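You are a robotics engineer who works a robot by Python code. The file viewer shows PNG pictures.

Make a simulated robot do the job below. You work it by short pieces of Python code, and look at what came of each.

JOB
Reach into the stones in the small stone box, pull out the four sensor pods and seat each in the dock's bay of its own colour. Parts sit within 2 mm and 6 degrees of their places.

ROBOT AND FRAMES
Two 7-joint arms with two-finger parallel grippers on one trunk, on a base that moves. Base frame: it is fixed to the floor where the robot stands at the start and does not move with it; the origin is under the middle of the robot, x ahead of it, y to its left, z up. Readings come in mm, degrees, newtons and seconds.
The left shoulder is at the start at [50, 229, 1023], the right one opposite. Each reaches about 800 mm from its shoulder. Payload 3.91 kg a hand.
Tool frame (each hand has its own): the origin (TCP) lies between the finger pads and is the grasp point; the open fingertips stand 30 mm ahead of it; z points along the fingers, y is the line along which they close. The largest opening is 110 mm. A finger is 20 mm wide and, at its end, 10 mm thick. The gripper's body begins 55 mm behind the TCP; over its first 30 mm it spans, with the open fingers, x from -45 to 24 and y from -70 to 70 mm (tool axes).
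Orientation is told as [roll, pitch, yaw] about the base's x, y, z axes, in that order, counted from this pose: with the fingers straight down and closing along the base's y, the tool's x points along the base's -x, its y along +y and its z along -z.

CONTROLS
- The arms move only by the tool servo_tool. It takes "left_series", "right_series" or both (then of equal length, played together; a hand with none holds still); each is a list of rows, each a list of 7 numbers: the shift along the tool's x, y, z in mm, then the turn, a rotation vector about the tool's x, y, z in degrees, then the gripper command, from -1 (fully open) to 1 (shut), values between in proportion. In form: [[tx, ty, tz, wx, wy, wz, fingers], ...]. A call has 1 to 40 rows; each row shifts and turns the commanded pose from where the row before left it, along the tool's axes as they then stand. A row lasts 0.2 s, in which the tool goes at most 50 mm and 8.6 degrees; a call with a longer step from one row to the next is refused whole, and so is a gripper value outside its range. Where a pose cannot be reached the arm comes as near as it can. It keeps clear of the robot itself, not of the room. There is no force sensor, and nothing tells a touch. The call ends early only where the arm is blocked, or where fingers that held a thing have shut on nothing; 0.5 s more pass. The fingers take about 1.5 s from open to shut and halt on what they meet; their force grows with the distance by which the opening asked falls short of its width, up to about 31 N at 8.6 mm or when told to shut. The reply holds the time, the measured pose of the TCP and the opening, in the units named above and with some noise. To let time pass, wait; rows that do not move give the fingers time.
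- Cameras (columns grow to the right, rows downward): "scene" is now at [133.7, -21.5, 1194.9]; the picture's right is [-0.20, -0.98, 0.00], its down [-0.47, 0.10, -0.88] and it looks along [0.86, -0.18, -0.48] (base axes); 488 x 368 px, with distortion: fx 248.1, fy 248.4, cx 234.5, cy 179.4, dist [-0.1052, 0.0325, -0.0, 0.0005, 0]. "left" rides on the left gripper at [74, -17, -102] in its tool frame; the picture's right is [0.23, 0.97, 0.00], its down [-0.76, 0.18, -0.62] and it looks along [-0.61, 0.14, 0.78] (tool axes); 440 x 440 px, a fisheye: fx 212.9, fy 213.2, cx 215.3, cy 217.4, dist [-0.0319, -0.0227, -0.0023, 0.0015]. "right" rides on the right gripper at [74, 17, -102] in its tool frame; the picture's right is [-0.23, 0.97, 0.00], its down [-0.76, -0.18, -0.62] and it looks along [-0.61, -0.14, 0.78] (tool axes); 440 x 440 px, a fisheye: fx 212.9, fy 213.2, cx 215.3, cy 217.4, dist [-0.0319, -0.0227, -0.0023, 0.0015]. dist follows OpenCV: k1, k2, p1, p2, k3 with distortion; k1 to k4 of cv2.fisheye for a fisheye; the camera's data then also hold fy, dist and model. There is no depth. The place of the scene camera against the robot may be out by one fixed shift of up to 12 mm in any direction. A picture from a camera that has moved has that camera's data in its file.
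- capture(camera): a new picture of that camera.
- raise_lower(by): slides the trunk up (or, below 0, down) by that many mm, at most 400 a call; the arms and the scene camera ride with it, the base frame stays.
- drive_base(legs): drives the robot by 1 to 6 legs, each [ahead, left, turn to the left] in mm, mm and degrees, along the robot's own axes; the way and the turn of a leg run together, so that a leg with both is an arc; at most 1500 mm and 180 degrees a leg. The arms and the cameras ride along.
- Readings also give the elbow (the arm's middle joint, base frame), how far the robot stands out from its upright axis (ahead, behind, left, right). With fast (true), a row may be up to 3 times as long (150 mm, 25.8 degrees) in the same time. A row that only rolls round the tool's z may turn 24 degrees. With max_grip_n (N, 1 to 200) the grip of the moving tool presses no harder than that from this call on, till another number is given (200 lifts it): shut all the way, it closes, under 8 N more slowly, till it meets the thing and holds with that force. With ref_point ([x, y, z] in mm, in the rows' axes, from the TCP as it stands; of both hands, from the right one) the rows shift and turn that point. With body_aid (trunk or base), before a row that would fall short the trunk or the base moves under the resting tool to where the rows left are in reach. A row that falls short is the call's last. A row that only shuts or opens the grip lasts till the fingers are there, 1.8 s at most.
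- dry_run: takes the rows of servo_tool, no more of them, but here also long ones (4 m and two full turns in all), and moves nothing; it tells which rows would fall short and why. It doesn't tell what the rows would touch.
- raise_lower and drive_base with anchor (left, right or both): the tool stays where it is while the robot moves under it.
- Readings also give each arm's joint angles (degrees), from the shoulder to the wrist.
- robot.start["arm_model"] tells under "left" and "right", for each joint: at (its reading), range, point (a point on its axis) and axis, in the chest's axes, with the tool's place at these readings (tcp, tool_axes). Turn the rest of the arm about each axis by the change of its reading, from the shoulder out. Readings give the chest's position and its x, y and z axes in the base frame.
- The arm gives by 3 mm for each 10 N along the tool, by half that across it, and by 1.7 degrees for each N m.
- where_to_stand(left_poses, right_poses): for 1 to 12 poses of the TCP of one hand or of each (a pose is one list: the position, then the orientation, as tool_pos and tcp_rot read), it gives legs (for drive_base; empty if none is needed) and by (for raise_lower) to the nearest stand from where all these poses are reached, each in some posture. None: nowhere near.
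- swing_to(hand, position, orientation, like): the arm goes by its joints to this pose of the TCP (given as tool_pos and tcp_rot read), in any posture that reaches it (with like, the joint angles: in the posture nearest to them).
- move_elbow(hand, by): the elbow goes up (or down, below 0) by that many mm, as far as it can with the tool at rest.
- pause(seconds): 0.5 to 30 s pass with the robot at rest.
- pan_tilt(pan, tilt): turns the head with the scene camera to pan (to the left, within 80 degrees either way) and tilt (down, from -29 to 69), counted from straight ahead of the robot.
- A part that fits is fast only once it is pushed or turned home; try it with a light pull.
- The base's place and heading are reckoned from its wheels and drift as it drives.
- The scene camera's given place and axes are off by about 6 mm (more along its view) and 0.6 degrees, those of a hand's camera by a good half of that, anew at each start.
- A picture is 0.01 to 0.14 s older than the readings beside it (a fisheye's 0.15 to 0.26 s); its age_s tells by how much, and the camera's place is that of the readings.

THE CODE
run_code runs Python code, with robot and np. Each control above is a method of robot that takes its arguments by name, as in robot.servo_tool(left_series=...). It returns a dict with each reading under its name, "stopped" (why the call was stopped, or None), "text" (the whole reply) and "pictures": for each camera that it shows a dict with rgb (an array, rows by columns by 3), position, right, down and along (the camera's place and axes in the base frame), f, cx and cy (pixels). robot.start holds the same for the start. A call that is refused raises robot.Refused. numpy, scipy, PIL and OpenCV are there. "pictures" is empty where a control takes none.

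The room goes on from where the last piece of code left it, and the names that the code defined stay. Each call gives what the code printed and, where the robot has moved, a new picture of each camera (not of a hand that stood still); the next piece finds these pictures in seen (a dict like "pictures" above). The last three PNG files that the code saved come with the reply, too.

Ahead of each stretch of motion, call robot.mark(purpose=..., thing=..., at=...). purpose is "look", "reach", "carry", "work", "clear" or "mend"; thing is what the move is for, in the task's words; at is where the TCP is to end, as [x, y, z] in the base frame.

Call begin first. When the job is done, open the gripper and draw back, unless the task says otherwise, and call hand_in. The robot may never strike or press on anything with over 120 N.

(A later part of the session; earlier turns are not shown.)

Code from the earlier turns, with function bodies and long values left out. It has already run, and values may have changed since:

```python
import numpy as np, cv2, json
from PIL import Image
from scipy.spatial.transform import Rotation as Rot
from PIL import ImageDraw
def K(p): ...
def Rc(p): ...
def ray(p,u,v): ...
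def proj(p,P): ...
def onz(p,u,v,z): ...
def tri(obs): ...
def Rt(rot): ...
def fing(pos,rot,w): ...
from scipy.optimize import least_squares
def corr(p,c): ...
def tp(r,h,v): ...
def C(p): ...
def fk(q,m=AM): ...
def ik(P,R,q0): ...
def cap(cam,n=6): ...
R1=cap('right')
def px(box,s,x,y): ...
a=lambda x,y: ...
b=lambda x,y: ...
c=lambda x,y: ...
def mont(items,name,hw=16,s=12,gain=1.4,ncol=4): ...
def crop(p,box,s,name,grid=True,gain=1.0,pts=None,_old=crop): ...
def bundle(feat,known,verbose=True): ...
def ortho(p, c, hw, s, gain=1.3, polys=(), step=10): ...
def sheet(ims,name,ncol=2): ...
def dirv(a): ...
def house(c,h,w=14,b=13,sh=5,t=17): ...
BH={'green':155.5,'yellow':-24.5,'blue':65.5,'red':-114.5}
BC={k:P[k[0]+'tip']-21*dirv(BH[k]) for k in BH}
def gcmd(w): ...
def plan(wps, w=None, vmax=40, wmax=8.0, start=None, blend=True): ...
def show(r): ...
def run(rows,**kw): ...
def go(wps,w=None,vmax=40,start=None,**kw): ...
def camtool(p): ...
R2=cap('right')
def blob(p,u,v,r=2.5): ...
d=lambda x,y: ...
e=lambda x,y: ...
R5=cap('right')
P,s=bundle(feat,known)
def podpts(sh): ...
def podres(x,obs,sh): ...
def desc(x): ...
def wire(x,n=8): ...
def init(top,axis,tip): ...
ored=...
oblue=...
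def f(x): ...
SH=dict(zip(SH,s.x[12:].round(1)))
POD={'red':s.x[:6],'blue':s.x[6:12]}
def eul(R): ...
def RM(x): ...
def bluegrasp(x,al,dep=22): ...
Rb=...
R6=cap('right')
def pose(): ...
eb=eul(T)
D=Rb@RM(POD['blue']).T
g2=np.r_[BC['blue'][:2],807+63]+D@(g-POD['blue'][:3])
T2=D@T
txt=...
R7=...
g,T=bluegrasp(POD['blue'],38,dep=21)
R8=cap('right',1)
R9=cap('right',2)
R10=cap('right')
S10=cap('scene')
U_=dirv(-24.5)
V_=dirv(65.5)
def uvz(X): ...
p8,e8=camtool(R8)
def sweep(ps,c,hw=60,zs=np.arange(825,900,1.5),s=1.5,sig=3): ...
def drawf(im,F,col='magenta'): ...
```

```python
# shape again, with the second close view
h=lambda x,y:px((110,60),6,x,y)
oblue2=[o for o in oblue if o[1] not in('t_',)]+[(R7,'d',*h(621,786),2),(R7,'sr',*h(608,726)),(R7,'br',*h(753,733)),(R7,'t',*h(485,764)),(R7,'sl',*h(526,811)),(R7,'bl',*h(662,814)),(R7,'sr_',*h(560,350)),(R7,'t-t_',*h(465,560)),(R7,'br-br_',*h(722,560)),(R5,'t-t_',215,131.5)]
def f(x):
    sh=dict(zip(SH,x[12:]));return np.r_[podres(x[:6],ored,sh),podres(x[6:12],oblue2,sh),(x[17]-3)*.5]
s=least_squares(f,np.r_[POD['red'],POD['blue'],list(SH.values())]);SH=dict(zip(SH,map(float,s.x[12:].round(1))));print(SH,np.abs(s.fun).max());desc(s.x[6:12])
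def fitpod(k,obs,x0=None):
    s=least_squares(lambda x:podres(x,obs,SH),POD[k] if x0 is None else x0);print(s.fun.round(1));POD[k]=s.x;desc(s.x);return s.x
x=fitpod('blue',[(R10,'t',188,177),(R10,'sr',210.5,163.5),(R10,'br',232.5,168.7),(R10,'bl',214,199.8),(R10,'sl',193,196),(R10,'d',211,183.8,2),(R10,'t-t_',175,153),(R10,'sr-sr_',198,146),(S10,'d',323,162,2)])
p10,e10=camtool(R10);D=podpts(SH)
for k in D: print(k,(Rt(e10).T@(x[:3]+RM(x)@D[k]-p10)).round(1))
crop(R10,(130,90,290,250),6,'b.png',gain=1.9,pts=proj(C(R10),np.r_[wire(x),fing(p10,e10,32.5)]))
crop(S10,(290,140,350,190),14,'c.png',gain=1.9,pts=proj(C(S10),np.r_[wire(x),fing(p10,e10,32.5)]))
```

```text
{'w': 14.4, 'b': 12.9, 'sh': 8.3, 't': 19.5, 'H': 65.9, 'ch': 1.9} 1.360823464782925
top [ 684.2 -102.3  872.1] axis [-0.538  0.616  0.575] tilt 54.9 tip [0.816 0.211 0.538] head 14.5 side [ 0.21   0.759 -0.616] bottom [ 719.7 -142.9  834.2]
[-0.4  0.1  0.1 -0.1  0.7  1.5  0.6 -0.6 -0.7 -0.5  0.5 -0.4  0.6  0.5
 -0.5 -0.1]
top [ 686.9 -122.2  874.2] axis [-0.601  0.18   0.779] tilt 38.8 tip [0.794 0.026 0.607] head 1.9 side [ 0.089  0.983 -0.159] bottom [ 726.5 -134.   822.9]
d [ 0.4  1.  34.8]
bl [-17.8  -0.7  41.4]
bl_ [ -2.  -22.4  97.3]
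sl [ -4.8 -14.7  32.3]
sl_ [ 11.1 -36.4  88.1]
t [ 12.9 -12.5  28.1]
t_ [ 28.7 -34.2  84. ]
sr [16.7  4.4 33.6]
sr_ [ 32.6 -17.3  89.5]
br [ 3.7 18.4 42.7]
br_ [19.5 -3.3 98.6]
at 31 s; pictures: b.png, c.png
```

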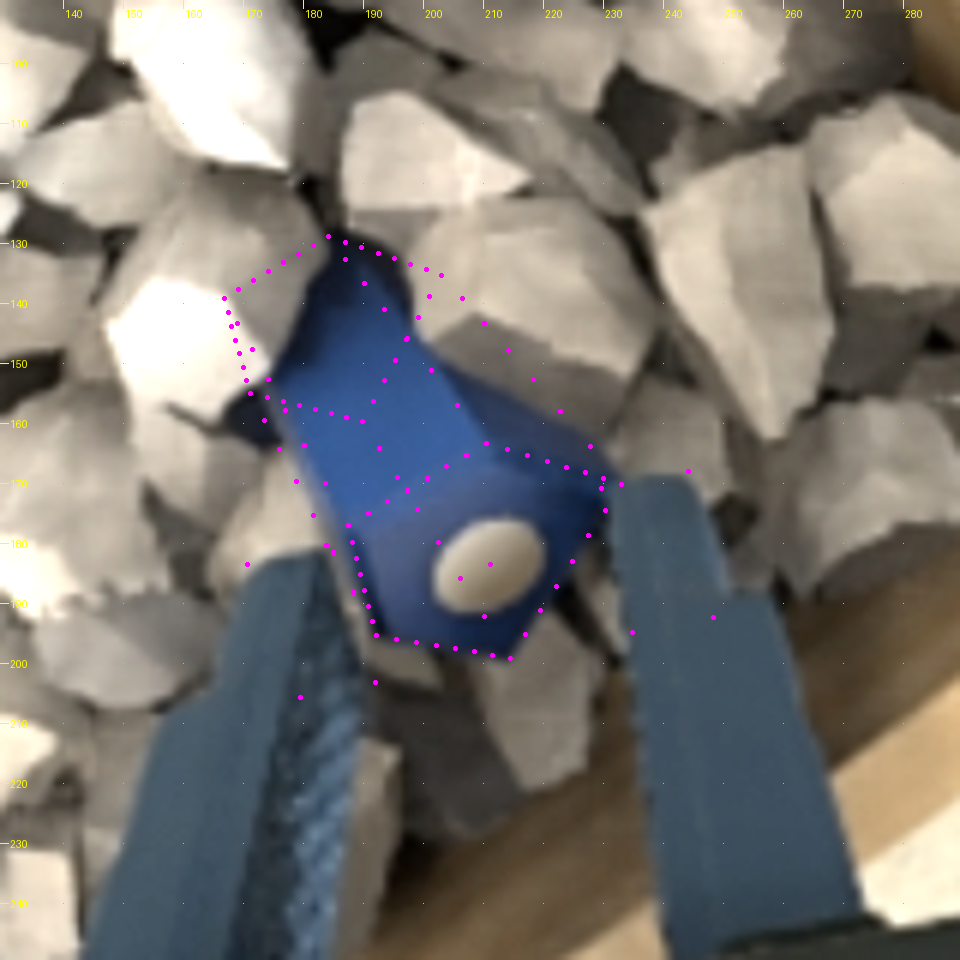

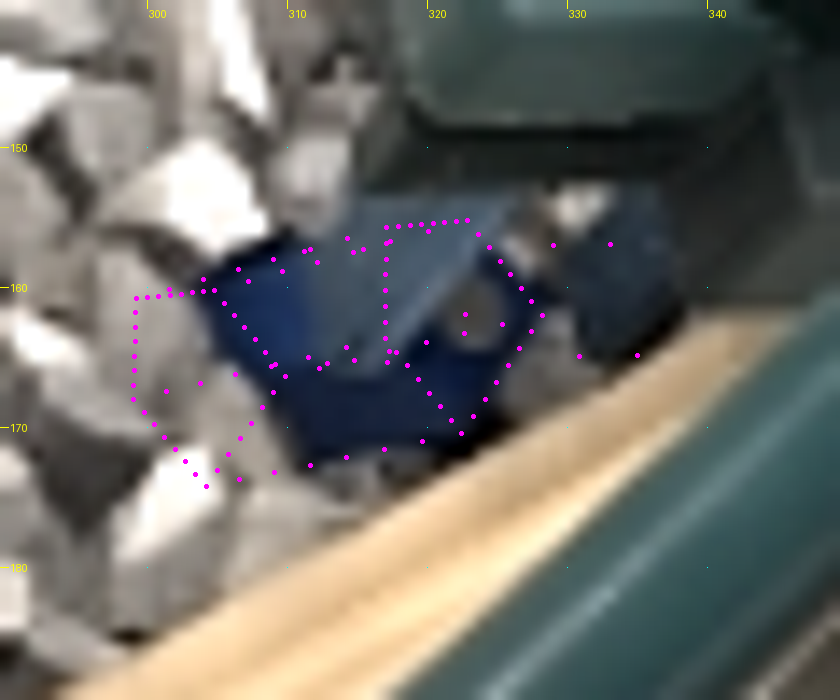

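```python
UL=float(uvz(P['biFL'])[0]);VL=float(uvz(P['biNR'])[1]);print(UL,VL,uvz(P['biNR']),uvz(P['biFR']),uvz(P['biFL']))
def handpts(w):
    o=[]
    for s_ in(-1,1):
        for z in np.arange(30,-56,-2.):
            hx,ty=(10,10) if z>10 else (11,18) if z>-42 else (14,22)
            o+=[[x,s_*y,z] for x in(-hx,hx) for y in(w/2,w/2+ty)]
        o+=[[x,s_*y,-55] for x in np.linspace(-45,24,8) for y in np.linspace(0,70,8)]
    return np.array(o)
def wallclear(g,T,w,back=40):
    m=99
    for b in np.arange(0,back,2.):
        Q=uvz(g-b*T[:,2]+handpts(w)@T.T);Q=Q[Q[:,2]<904]
        if len(Q): m=min(m,Q[:,0].min(),(UL-Q[:,0]).min(),(-Q[:,1]).min(),(Q[:,1]-VL).min())
    return round(m,1)
def sidegrasp(x,al=0,dep=20,xo=-2,flip=False):
    # al: hand leans toward the pod's tip by this angle; flip: camera on the base side
    R=RM(x);a_=R[:,2];e_=R[:,0];c_,s_=np.cos(np.radians(al)),np.sin(np.radians(al))
    U=c_*a_+s_*e_;W=(-s_*a_+c_*e_)*(-1 if flip else 1)
    return x[:3]-dep*a_+xo*e_+30*U,np.stack([W,np.cross(-U,W),-U],1)
print('old',wallclear(g,T,44))
for al in(20,25,30,35):
    g_,T_=sidegrasp(POD['blue'],al,17);print(al,g_.round(),eul(T_).round(),wallclear(g_,T_,42))
g,T=sidegrasp(POD['blue'],30,17);eb=eul(T)
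rows=plan([(p10+[3,0,12],e10,10),(g-32*T[:,2],eb)],w=42,start=(p10,e10));print(len(rows),robot.dry_run(right_series=rows+[[0,0,32,0,0,0,0]])['text'])
```

```text
336.69969122586093 -245.2551352374585 [-6.45924613e-02 -2.45255135e+02  9.01159533e+02] [ 336.29064962 -244.42401245  901.12561324] [ 3.36699691e+02 -8.08700540e-01  9.01114577e+02]
old -2.8
20 [ 687. -120.  888.] [  10.   18. -182.] 3.8
25 [ 689. -120.  889.] [   9.   13. -183.] 8.4
30 [ 692. -120.  889.] [   9.    8. -184.] 12.9
35 [ 694. -120.  889.] [   9.    3. -185.] 17.2
9 every row is in reach
at 31 s; pictures: scene
```

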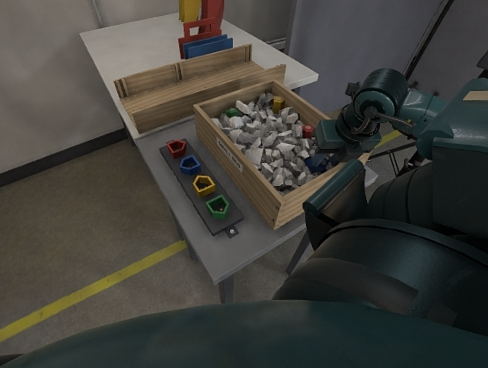

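```python
robot.mark(purpose='mend',thing='blue sensor pod',at=g.round().tolist())
rows[0][6]=rows[1][6]=gcmd(33)
r=run(rows)
R11=cap('right',3);S11=cap('scene',3);print(camtool(R11),g-32*T[:,2],eb)
crop(R11,(120,80,300,240),7,'a.png',gain=1.7,pts=proj(C(R11),np.r_[wire(POD['blue']),fing(g,eb,42)]))
crop(S11,(290,140,350,190),12,'b.png',gain=1.9,pts=proj(C(S11),wire(POD['blue'])))
drawf(sweep([R11,R10],[700,-125],hw=50),fing(g,eb,42)).save('c.png')
```

```text
t 34.1 stop None pos [686.8, -113.6, 920.3] rot [9.4, 7.6, 176.2] w 42.4 q [107.2, 120.9, -109.9, 134.8, -109.6, 85.8, 4.4] elb [366.0, -64.0, 1096.3] chest [579.0, 403.0, 1144.1]
(array([ 685.68006752, -114.59162737,  918.73557181]), array([   9.45443465,    7.52056291, -183.89064145])) [ 687.8901226  -114.79936641  920.41693041] [   9.21473572    7.82059881 -183.88836583]
at 35 s; pictures: scene, right, a.png, b.png, c.png
```

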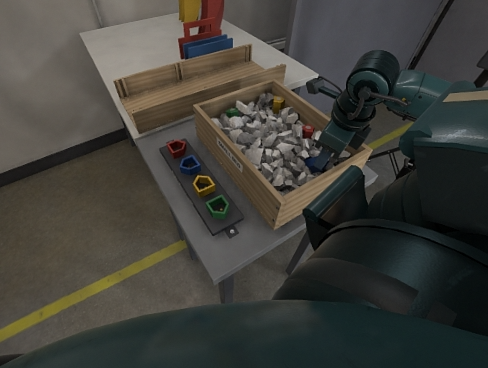

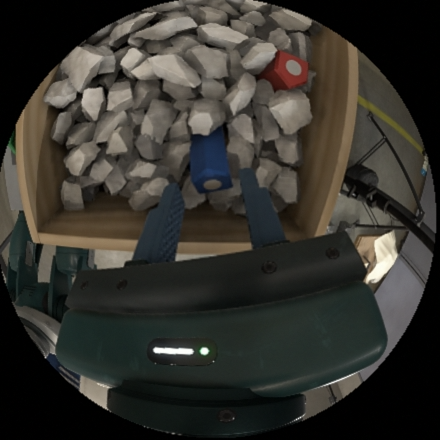

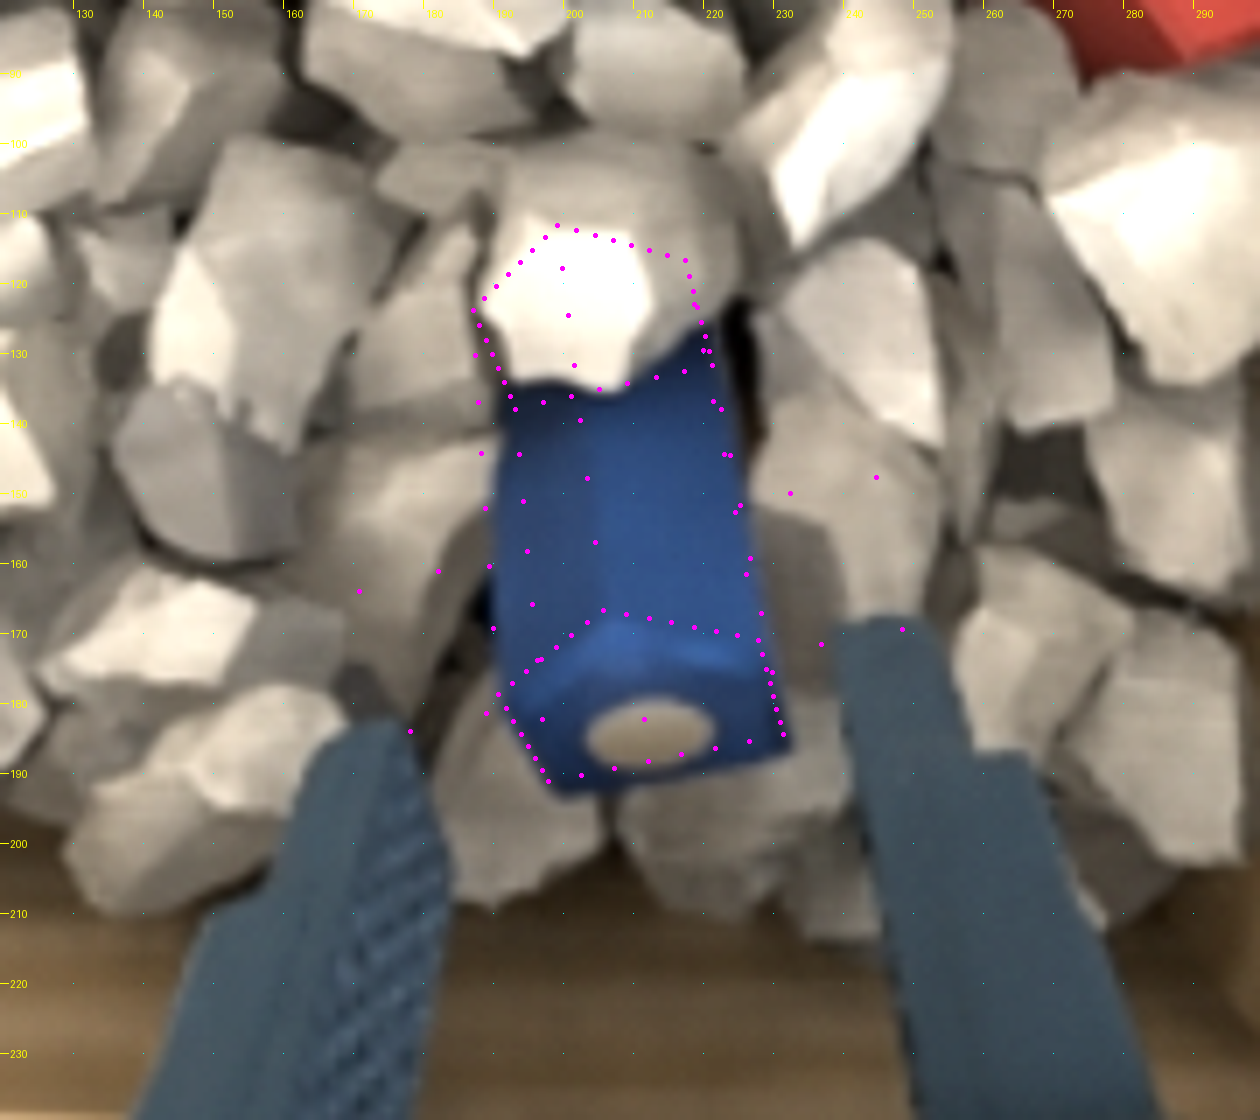

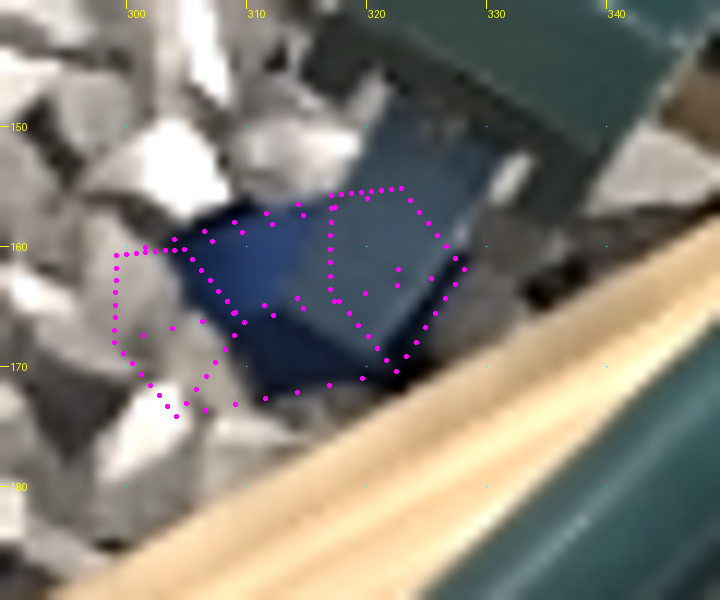

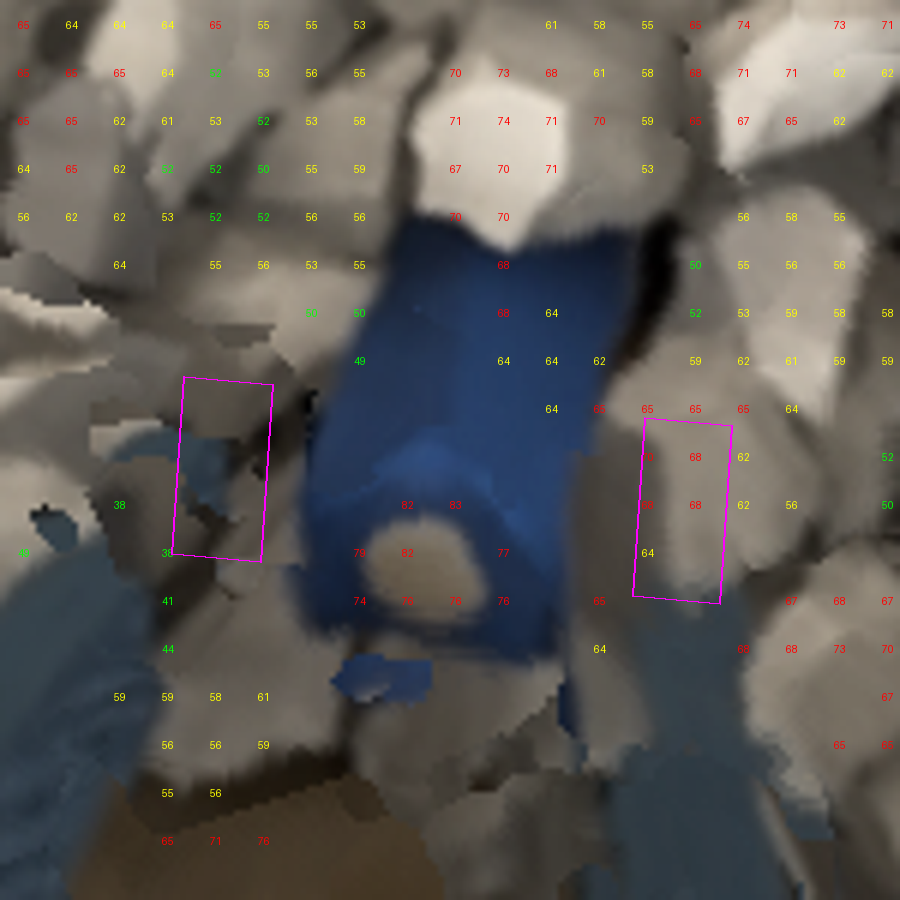

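```python
h=lambda x,y:px((120,80),7,x,y)
x=fitpod('blue',[(R10,'t',188,177),(R10,'sr',210.5,163.5),(R10,'br',232.5,168.7),(R10,'bl',214,199.8),(R10,'sl',193,196),(R10,'d',211,183.8,2),(R10,'t-t_',175,153),(R10,'sr-sr_',198,146),(S10,'d',323,162,2),
 (R11,'d',*h(650,732),2),(R11,'bl',*h(558,799)),(R11,'br',*h(793,749)),(R11,'t',*h(610,615)),(R11,'sl',*h(499,696)),(R11,'sr',*h(768,645)),(R11,'t-t_',*h(592,440)),(R11,'sr-sr_',*h(722,380))])
g,T=sidegrasp(x,30,17);eb=eul(T);print(g,eb,wallclear(g,T,38))
robot.mark(purpose='reach',thing='blue sensor pod',at=g.round().tolist())
def descend(g,e,w,tol=5,vmax=9):
    r=go([(g,e)],w=w,vmax=vmax);p=cap('right',1);q,ee=camtool(p);err=Rt(e).T@(q-g);print('err tool',err.round(1),(ee-e).round(1))
    return p,(not r['stopped']) and np.linalg.norm(err)<tol
R12,ok=descend(g,eb,38)
if ok: r=run([[0,0,0,0,0,0,1]])
R13=cap('right',2);print(camtool(R13))
sheet([crop(p,(140,100,300,260),5,'/tmp/t.png',gain=1.7,pts=proj(C(p),wire(POD['blue']))) for p in(R12,R13)],'a.png')
```

```text
[-0.8  0.3  0.1  0.1  1.4  1.8  1.  -0.1 -0.9 -0.2  0.9  0.4  0.1 -0.
  0.4 -1.6  0.3 -1.5 -0.5 -1.2 -0.1 -0.7 -0.2 -0.   0.5  0.7 -0.2  0.3
  0.3  0.4]
top [ 686.7 -122.5  876.5] axis [-0.587  0.191  0.786] tilt 38.1 tip [0.804 0.03  0.594] head 2.1 side [ 0.09   0.981 -0.171] bottom [ 725.4 -135.1  824.7]
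[ 691.86075729 -120.43970917  891.30386374] [   9.90509812    6.93980433 -184.02071228] 14.3
t 36.2 stop None pos [693.3, -118.9, 893.2] rot [10.2, 7.5, 176.4] w 37.4 q [105.3, 118.8, -115.0, 132.8, -114.0, 80.2, 6.3] elb [370.5, -66.4, 1101.5] chest [579.0, 403.3, 1144.2]
err tool [ 0.  -1.7 -2.2] [0.3 0.4 0.3]
t 37.1 stop None pos [693.4, -119.2, 892.3] rot [10.1, 7.1, 176.4] w 29.6 q [105.2, 118.5, -114.9, 132.5, -113.8, 80.4, 6.3] elb [375.0, -67.0, 1101.7] chest [578.9, 403.2, 1144.1]
(array([ 692.71728263, -120.81010393,  892.13111599]), array([  10.11480801,    7.1106377 , -183.6556607 ]))
at 37 s; pictures: scene, right, a.png
```

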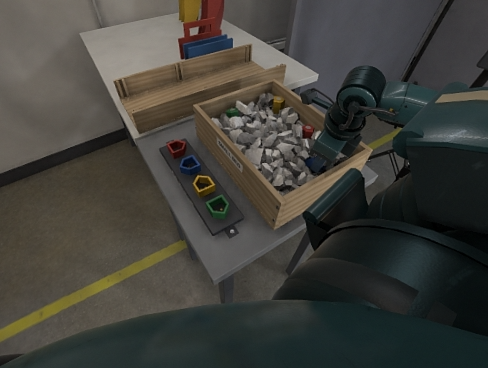

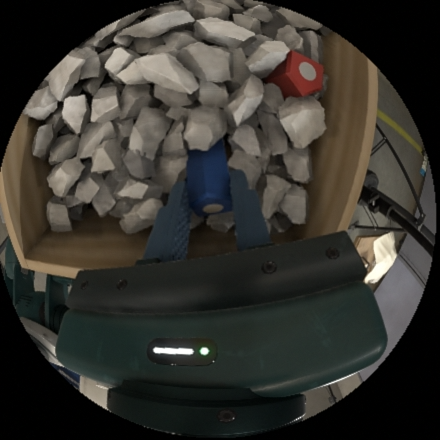

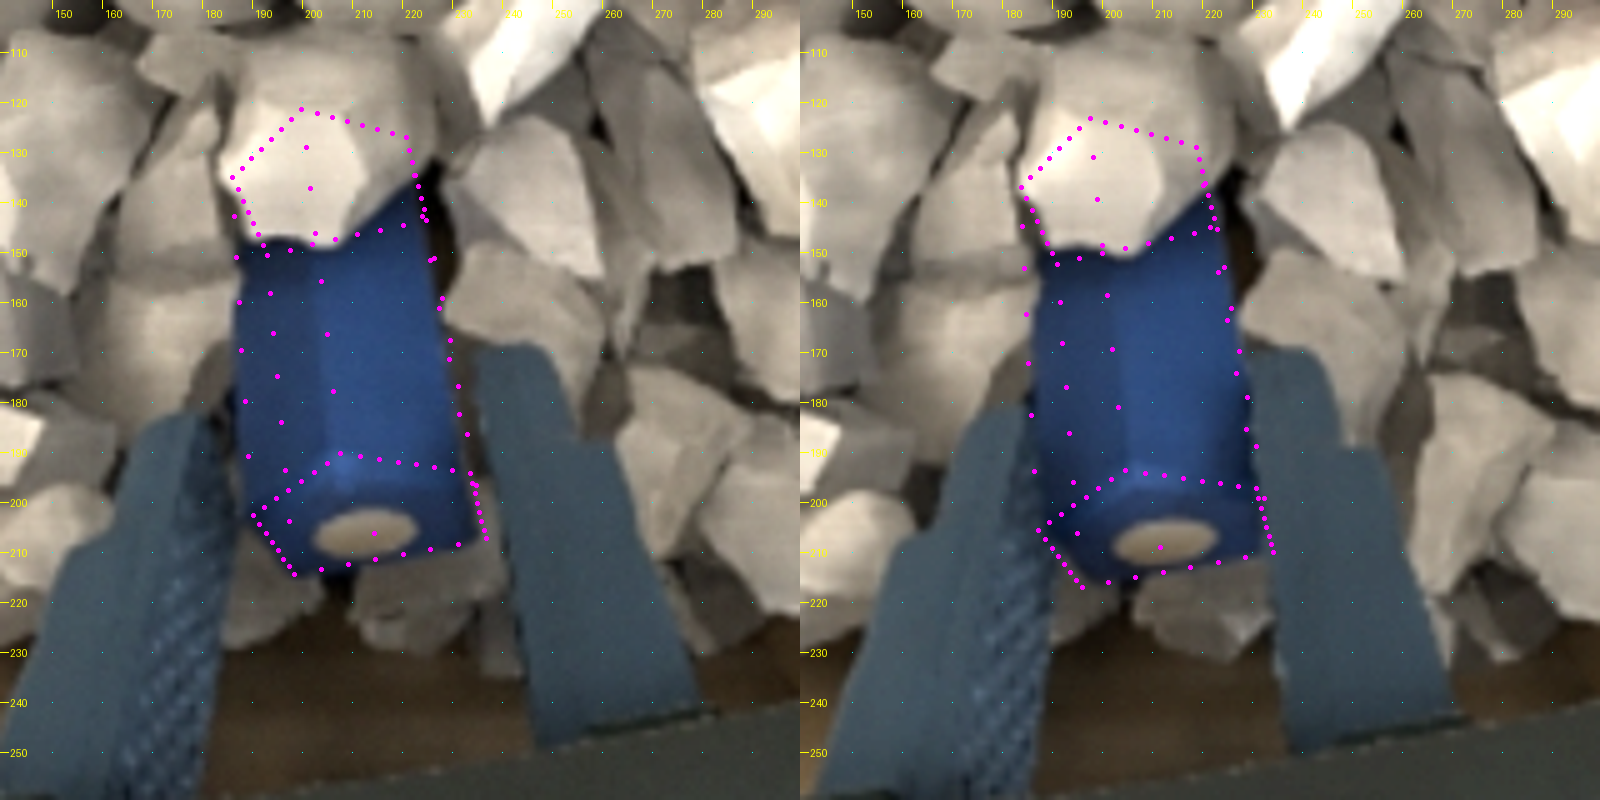

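```python
p13,e13=camtool(R13)
INH=np.r_[Rt(e13).T@(POD['blue'][:3]-p13),Rot.from_matrix(Rt(e13).T@RM(POD['blue'])).as_rotvec()]
def held(p,inh=None):
    inh=INH if inh is None else inh
    q,e=camtool(p);return np.r_[q+Rt(e)@inh[:3],Rot.from_matrix(Rt(e)@RM(inh)).as_rotvec()]
robot.mark(purpose='carry',thing='blue sensor pod',at=[705,-112,1000])
r=go([(p13+[-9,2,22],e13,10),(p13+[-9,2,50],e13,18),(p13+[12,8,108],e13,30)],w=0,start=(p13,e13))
R14=cap('right',3);S14=cap('scene',3);print(camtool(R14))
crop(R14,(150,100,280,240),8,'a.png',gain=1.7,pts=proj(C(R14),wire(held(R14))))
u,v=proj(C(S14),held(R14)[:3]).astype(int)
crop(S14,(u-50,v-40,u+40,v+50),10,'b.png',gain=1.9,pts=proj(C(S14),wire(held(R14))))
```

```text
t 39.5 stop None pos [705.1, -112.6, 1000.1] rot [10.0, 7.1, 176.2] w 29.1 q [111.1, 113.5, -95.9, 133.6, -97.8, 100.0, 7.6] elb [397.7, -86.9, 1103.6] chest [580.1, 403.0, 1146.5]
(array([ 705.22187311, -113.53137696,  999.99222955]), array([   9.9849524 ,    7.05127948, -183.69014906]))
at 40 s; pictures: scene, right, a.png, b.png
```

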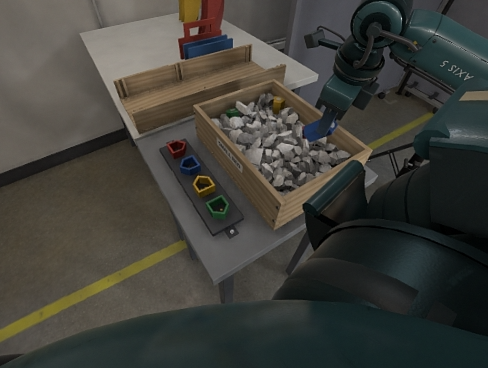

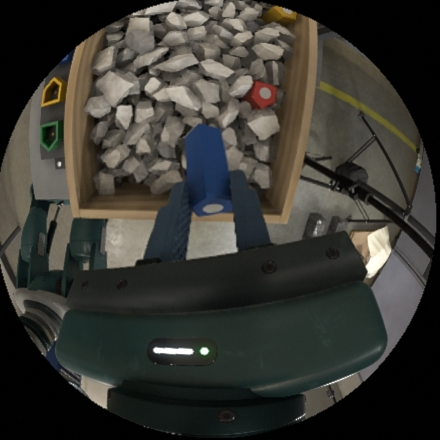

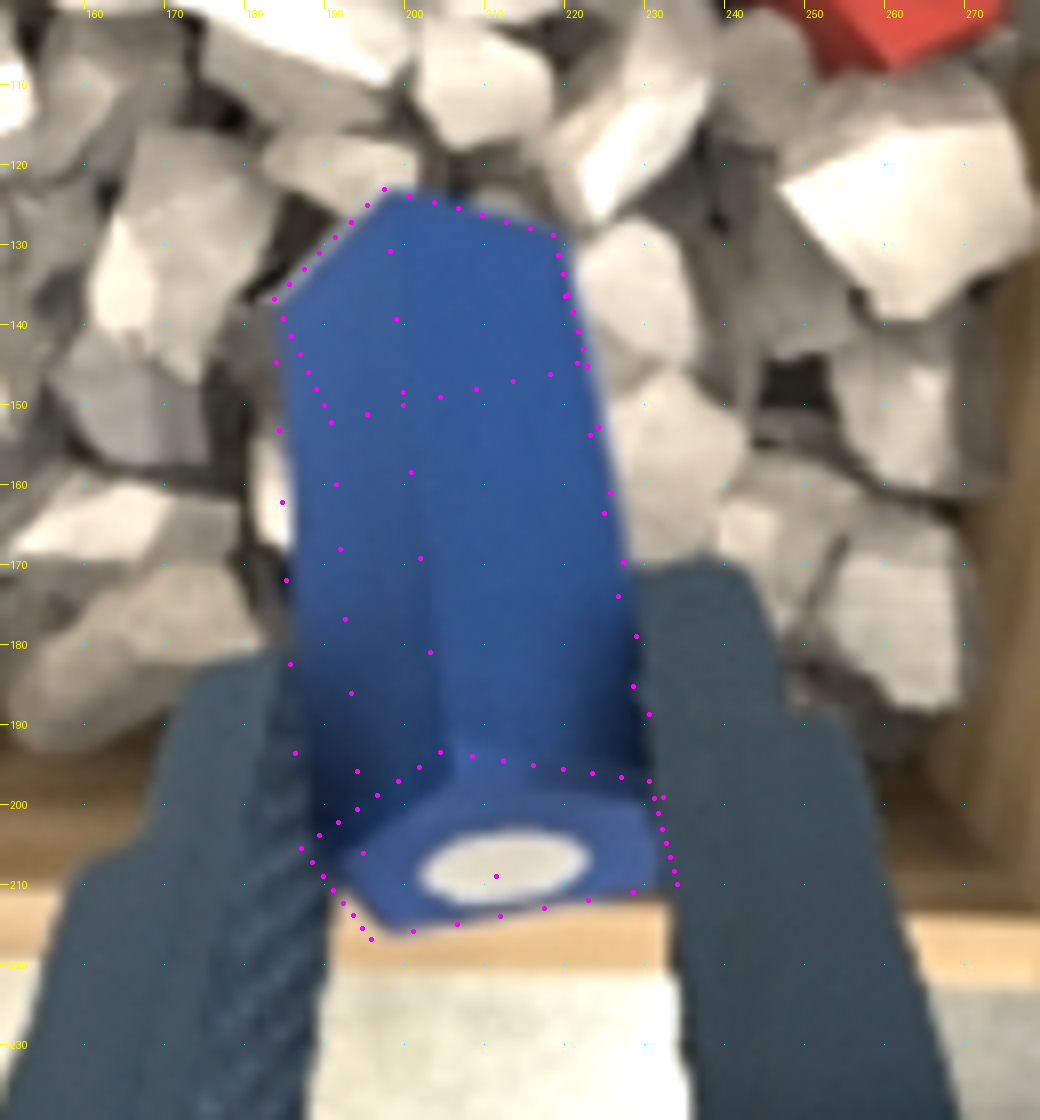

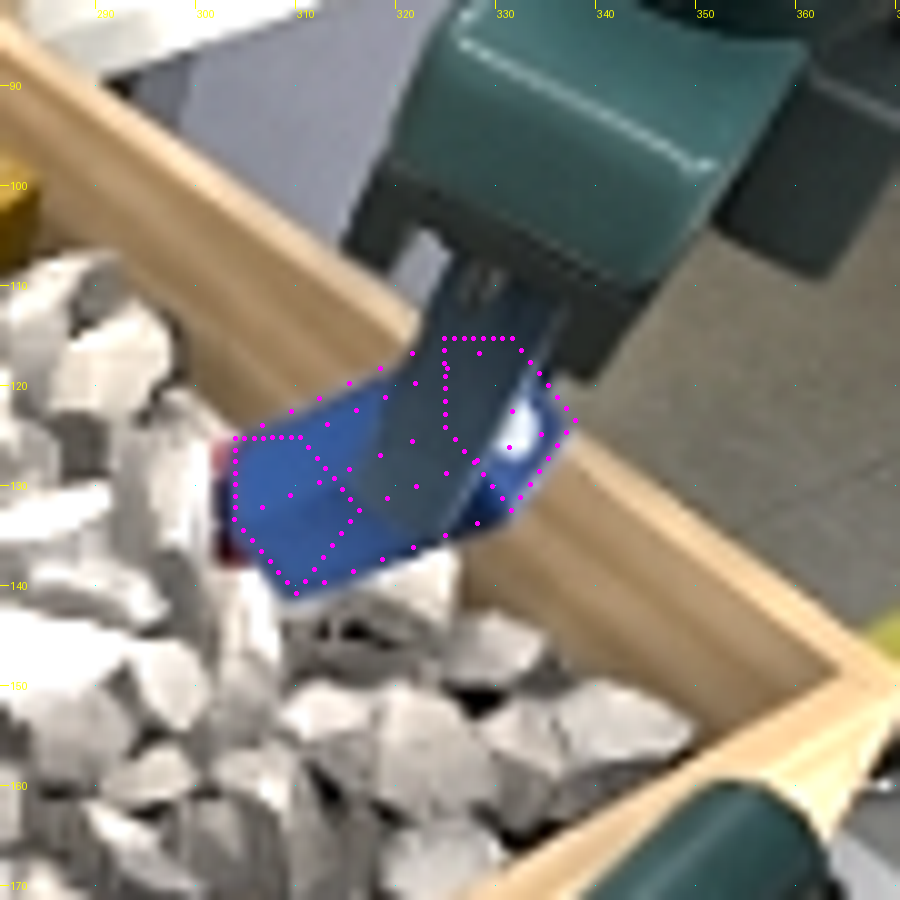

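```python
def toolfor(k,zb,inh=None,dxy=(0,0),dh=0):
    inh=INH if inh is None else inh
    Rp=Rot.from_euler('z',BH[k]+dh,degrees=True).as_matrix();T=Rp@RM(inh).T
    return np.r_[BC[k][:2]+np.array(dxy),zb+SH['H']]-T@inh[:3],eul(T)
g1,e1=toolfor('blue',925);g2,e2=toolfor('blue',870);print(g2,e2)
rows=plan([(g1+[-20,-5,0],e1),(g2,e2,25)],w=0,start=camtool(R14));txt=robot.dry_run(right_series=rows)['text'];print(txt)
if 'every' in txt:
    robot.mark(purpose='carry',thing='blue sensor pod',at=toolfor('blue',807)[0].round().tolist())
    r=run(rows)
    R15=cap('right',4);S15=cap('scene',4);L15=cap('left',4);print(camtool(R15))
    hb=np.concatenate([house(BC[k],BH[k]) for k in BH])
    crop(R15,(60,40,340,240),5,'a.png',gain=1.7,pts=proj(C(R15),np.r_[wire(held(R15)),hb]))
    crop(S15,(140,100,260,240),8,'b.png',gain=1.9,pts=proj(C(S15),np.r_[wire(held(R15)),hb]))
    crop(L15,(30,20,150,160),8,'c.png',gain=1.9,pts=proj(C(L15),np.r_[wire(held(R15)),hb]))
```

```text
[971.86623658  33.42659198 944.95754293] [-2.28857850e-02 -2.97687248e+01 -1.14122788e+02]
every row is in reach
t 47.4 stop None pos [973.8, 35.3, 944.8] rot [0.1, -29.8, -114.2] w 29.1 q [105.3, 32.6, -117.6, 93.3, -90.3, 97.5, -24.3] elb [779.3, -44.1, 1206.2] chest [580.2, 403.4, 1143.7]
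(array([972.35274078,  35.24478488, 945.08971399]), array([   0.23423733,  -29.82853986, -114.2552118 ]))
at 48 s; pictures: scene, right, a.png, b.png, c.png
```

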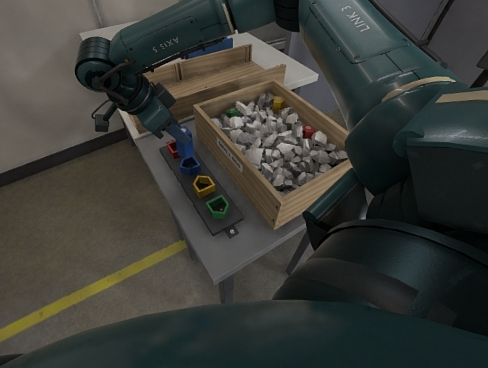

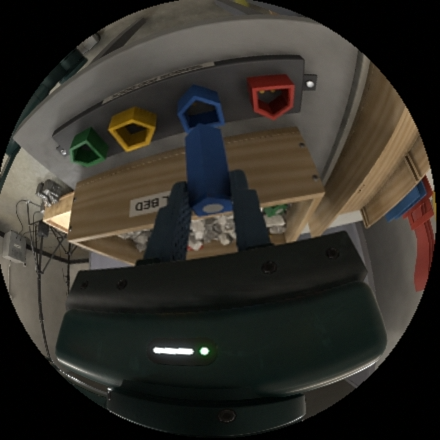

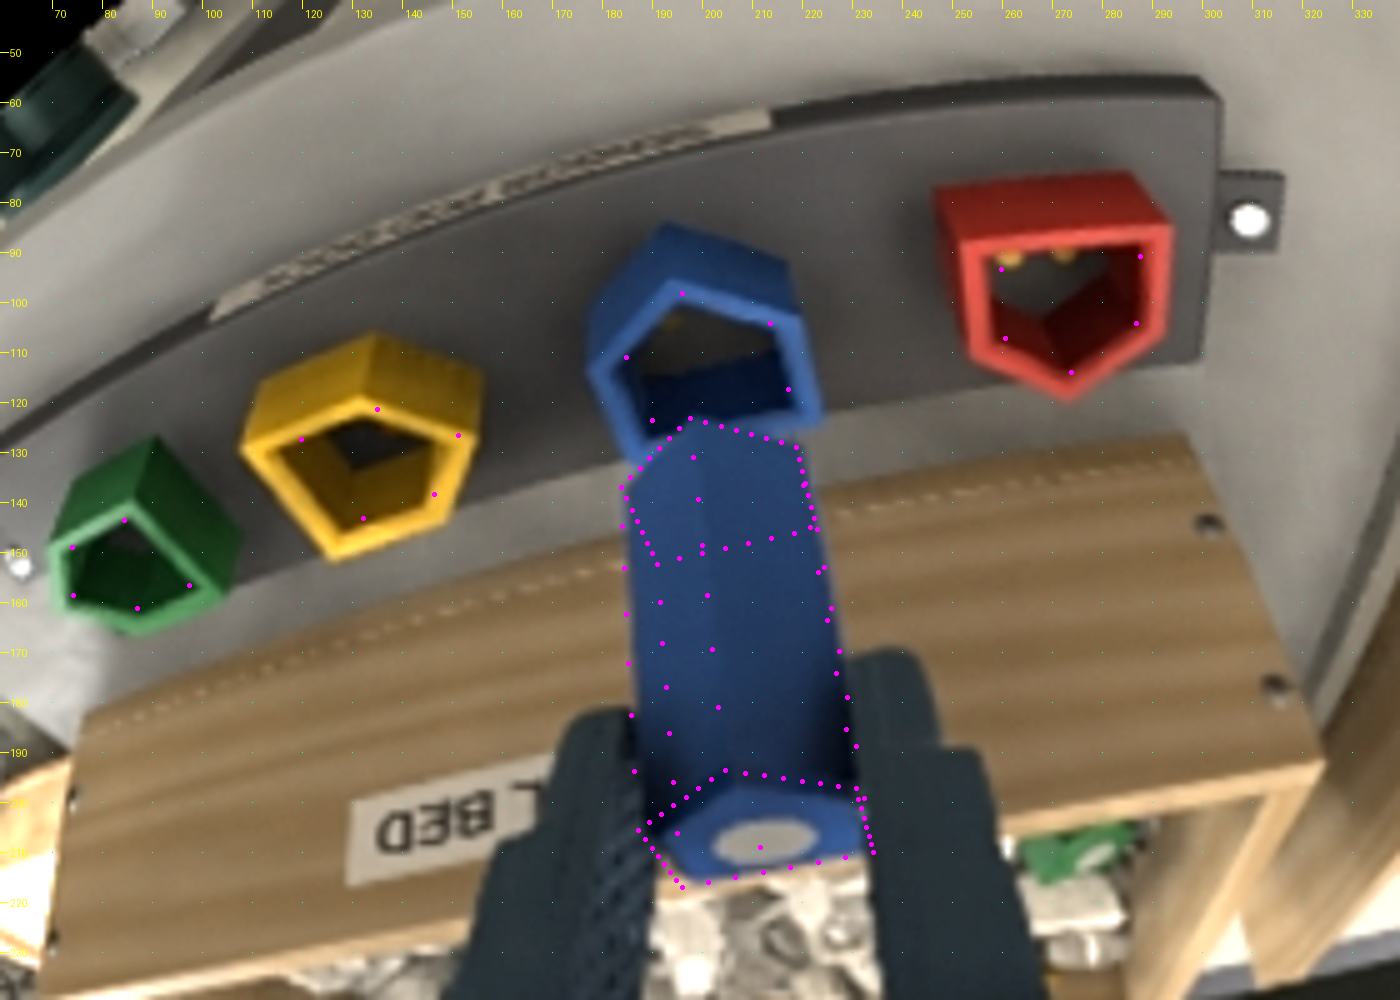

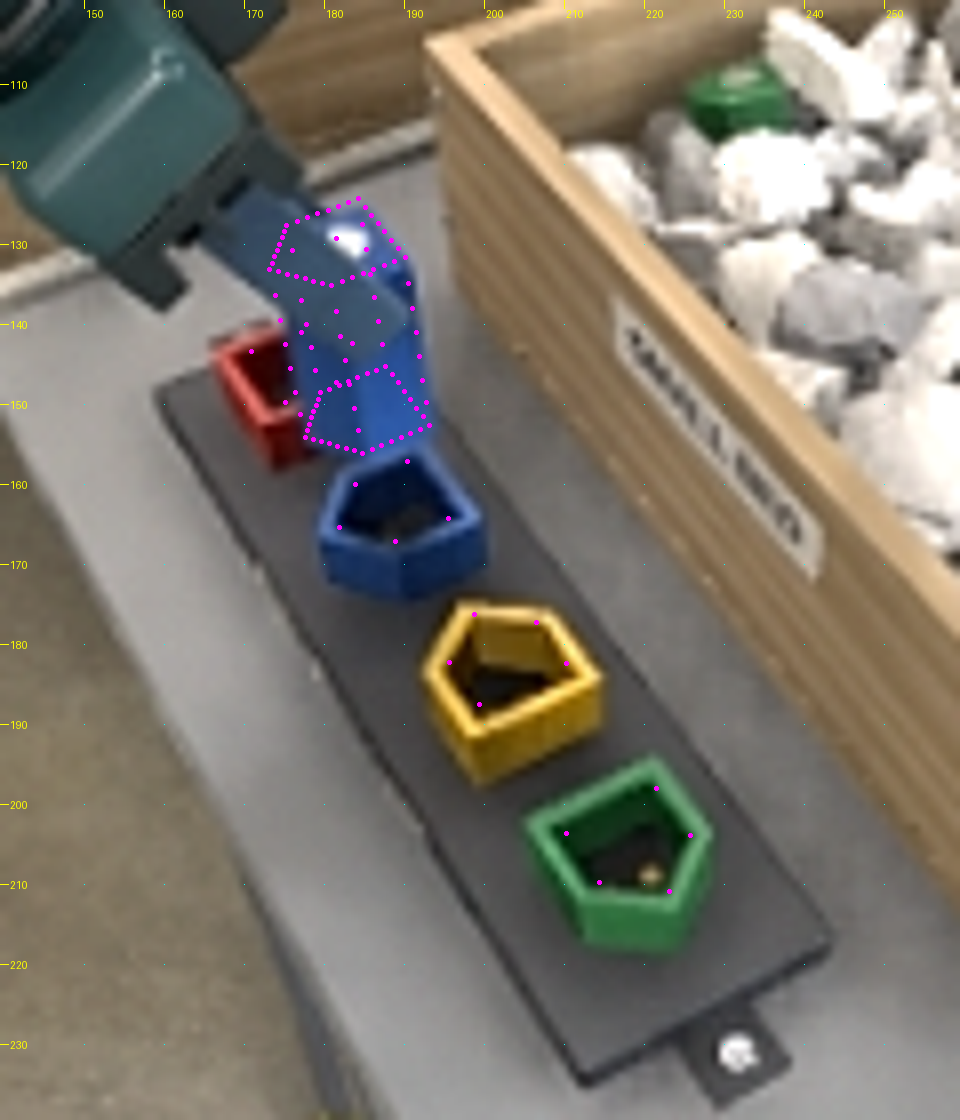

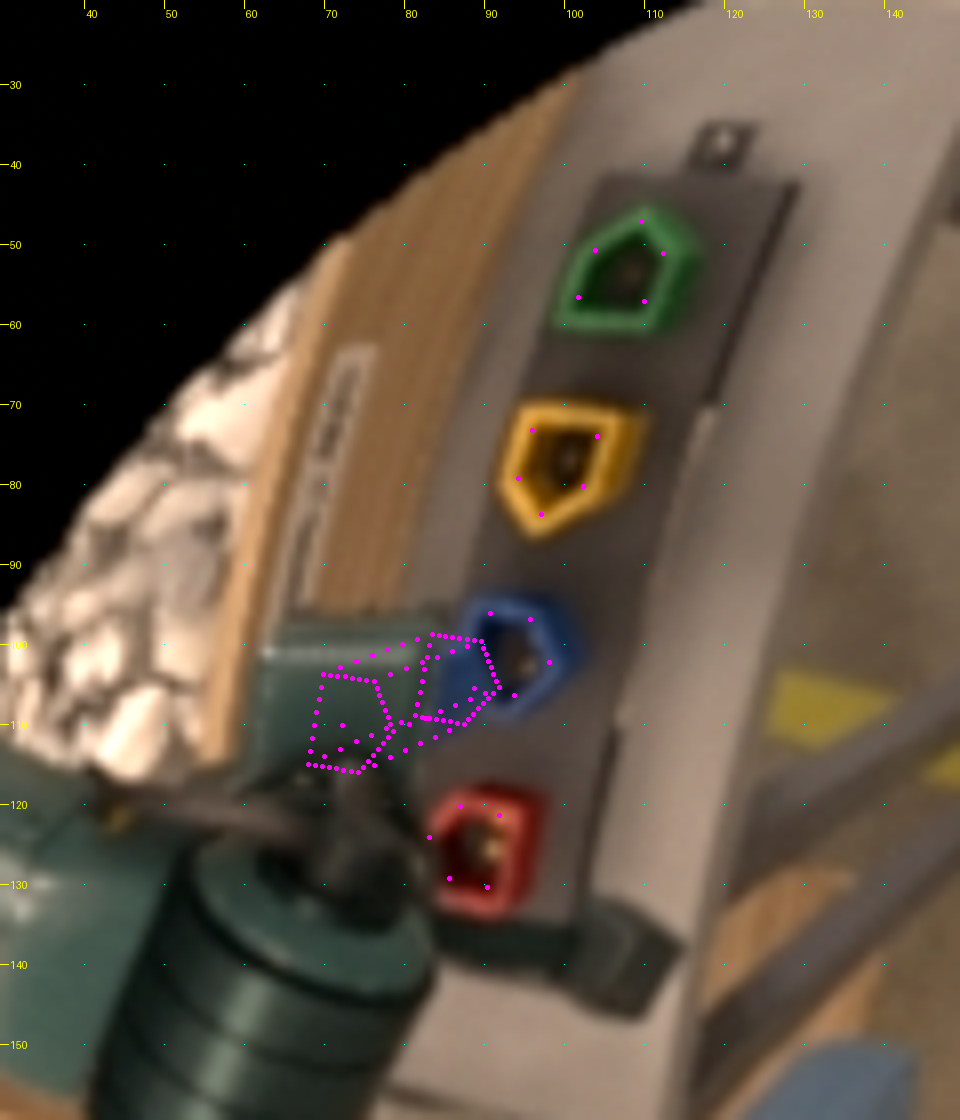

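```python
from scipy.ndimage import map_coordinates
ORD=['green','yellow','blue','red'];OFF={'green':180,'yellow':0,'blue':90,'red':-90};KS=['bl','sl','t','sr','br']
def poly(w,b,sh,t,d=0):
    n=np.array([w,t-sh]);n=n/np.linalg.norm(n);t2=t+d/n[0];w2=w+d;sh2=t2-w2*n[1]/n[0]
    return np.array([(-b-d,w2),(sh2,w2),(t2,0),(sh2,-w2),(-b-d,-w2)])
def dock(x):
    cx,cy,th,pit,zr,zp,w,b,sh,t,wall,hl,hw_=x;D={}
    for i,k in enumerate(ORD):
        c_=np.array([cx,cy,0])+(i-1.5)*pit*dirv(th);f_=dirv(th+OFF[k]);l_=dirv(th+OFF[k]+90);D[k]=c_+[0,0,zr]
        for n,o,q in zip(KS,poly(w,b,sh,t,wall),poly(w,b,sh,t)):
            O=c_+f_*o[0]+l_*o[1];D[k[0]+n]=O+[0,0,zr];D[k[0]+n+'_']=O+[0,0,zp];D[k[0]+n+'i']=c_+f_*q[0]+l_*q[1]+[0,0,zr]
    for n,su,sv in[('NL',-1,1),('NR',-1,-1),('FL',1,1),('FR',1,-1)]: D['pl'+n]=np.array([cx,cy,zp])+su*hl*dirv(th)+sv*hw_*dirv(th+90)
    return D
h=lambda x,y:px((60,40),5,x,y)
od={k:h(*v) for k,v in dict(rt=(1069,401),rbl=(1172,224),rbr=(958,238),rsl=(1167,336),rsr=(968,356),rbl_=(1131,171),rbr_=(932,188),rbli=(1152,241),rbri=(979,252),rsri=(986,345),rti=(1068,381),rsli=(1149,330),bt=(672,278),bsl=(586,371),bsr=(801,316),bbr=(826,425),bt_=(666,221),bsr_=(788,262),yt=(480,433),ysl=(361,395),ybl=(240,447),ybr=(333,562),ysr=(447,521),yt_=(484,370),ysl_=(376,331),ybl_=(260,384),gbr=(131,499),gbl=(226,596),gsr=(48,551),gt=(59,610),gsl=(135,636),gbr_=(158,434),plFL=(1221,100),plFR=(1202,362)).items()}
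x0=np.array([933,33,-24.5,72,830,807,15,14,8,20,4,150,40.])
def f(x):
    D=dock(x);q=C(R15);return np.concatenate([proj(q,D[k])-v for k,v in od.items()])
s=least_squares(f,x0);DK=s.x;print(DK.round(2),np.sqrt(np.mean(s.fun**2)))
D=dock(DK);print({k:D[k].round(1) for k in ORD})
def dockwire(D,n=6):
    o=[]
    for k in 'gybr':
        for i in range(5):
            for sfx in('','i'): o+=list(np.linspace(D[k+KS[i]+sfx],D[k+KS[i-1]+sfx],n))
    return np.array(o+[D['pl'+n] for n in('NL','NR','FL','FR')])
W=dockwire(D,2)
crop(R15,(160,70,250,230),9,'a.png',gain=2.2,pts=proj(C(R15),W))
sheet([crop(S15,(150,125,250,240),7,'/tmp/t.png',gain=1.9,pts=proj(C(S15),W)),crop(R1,(220,85,320,200),7,'/tmp/t.png',gain=1.5,pts=proj(C(R1),W))],'b.png')
crop(R2,(180,0,380,90),7,'c.png',gain=1.5,pts=proj(C(R2),W))
```

```text
[912.04  16.51 -24.44  84.96 804.67 779.53  19.89  19.97   8.34  23.91
   4.44 175.06  45.29] 0.43188336486865236
{'green': array([796. ,  69.2, 804.7]), 'yellow': array([873.4,  34.1, 804.7]), 'blue': array([950.7,  -1.1, 804.7]), 'red': array([1028.1,  -36.2,  804.7])}
at 48 s; pictures: a.png, b.png, c.png
```

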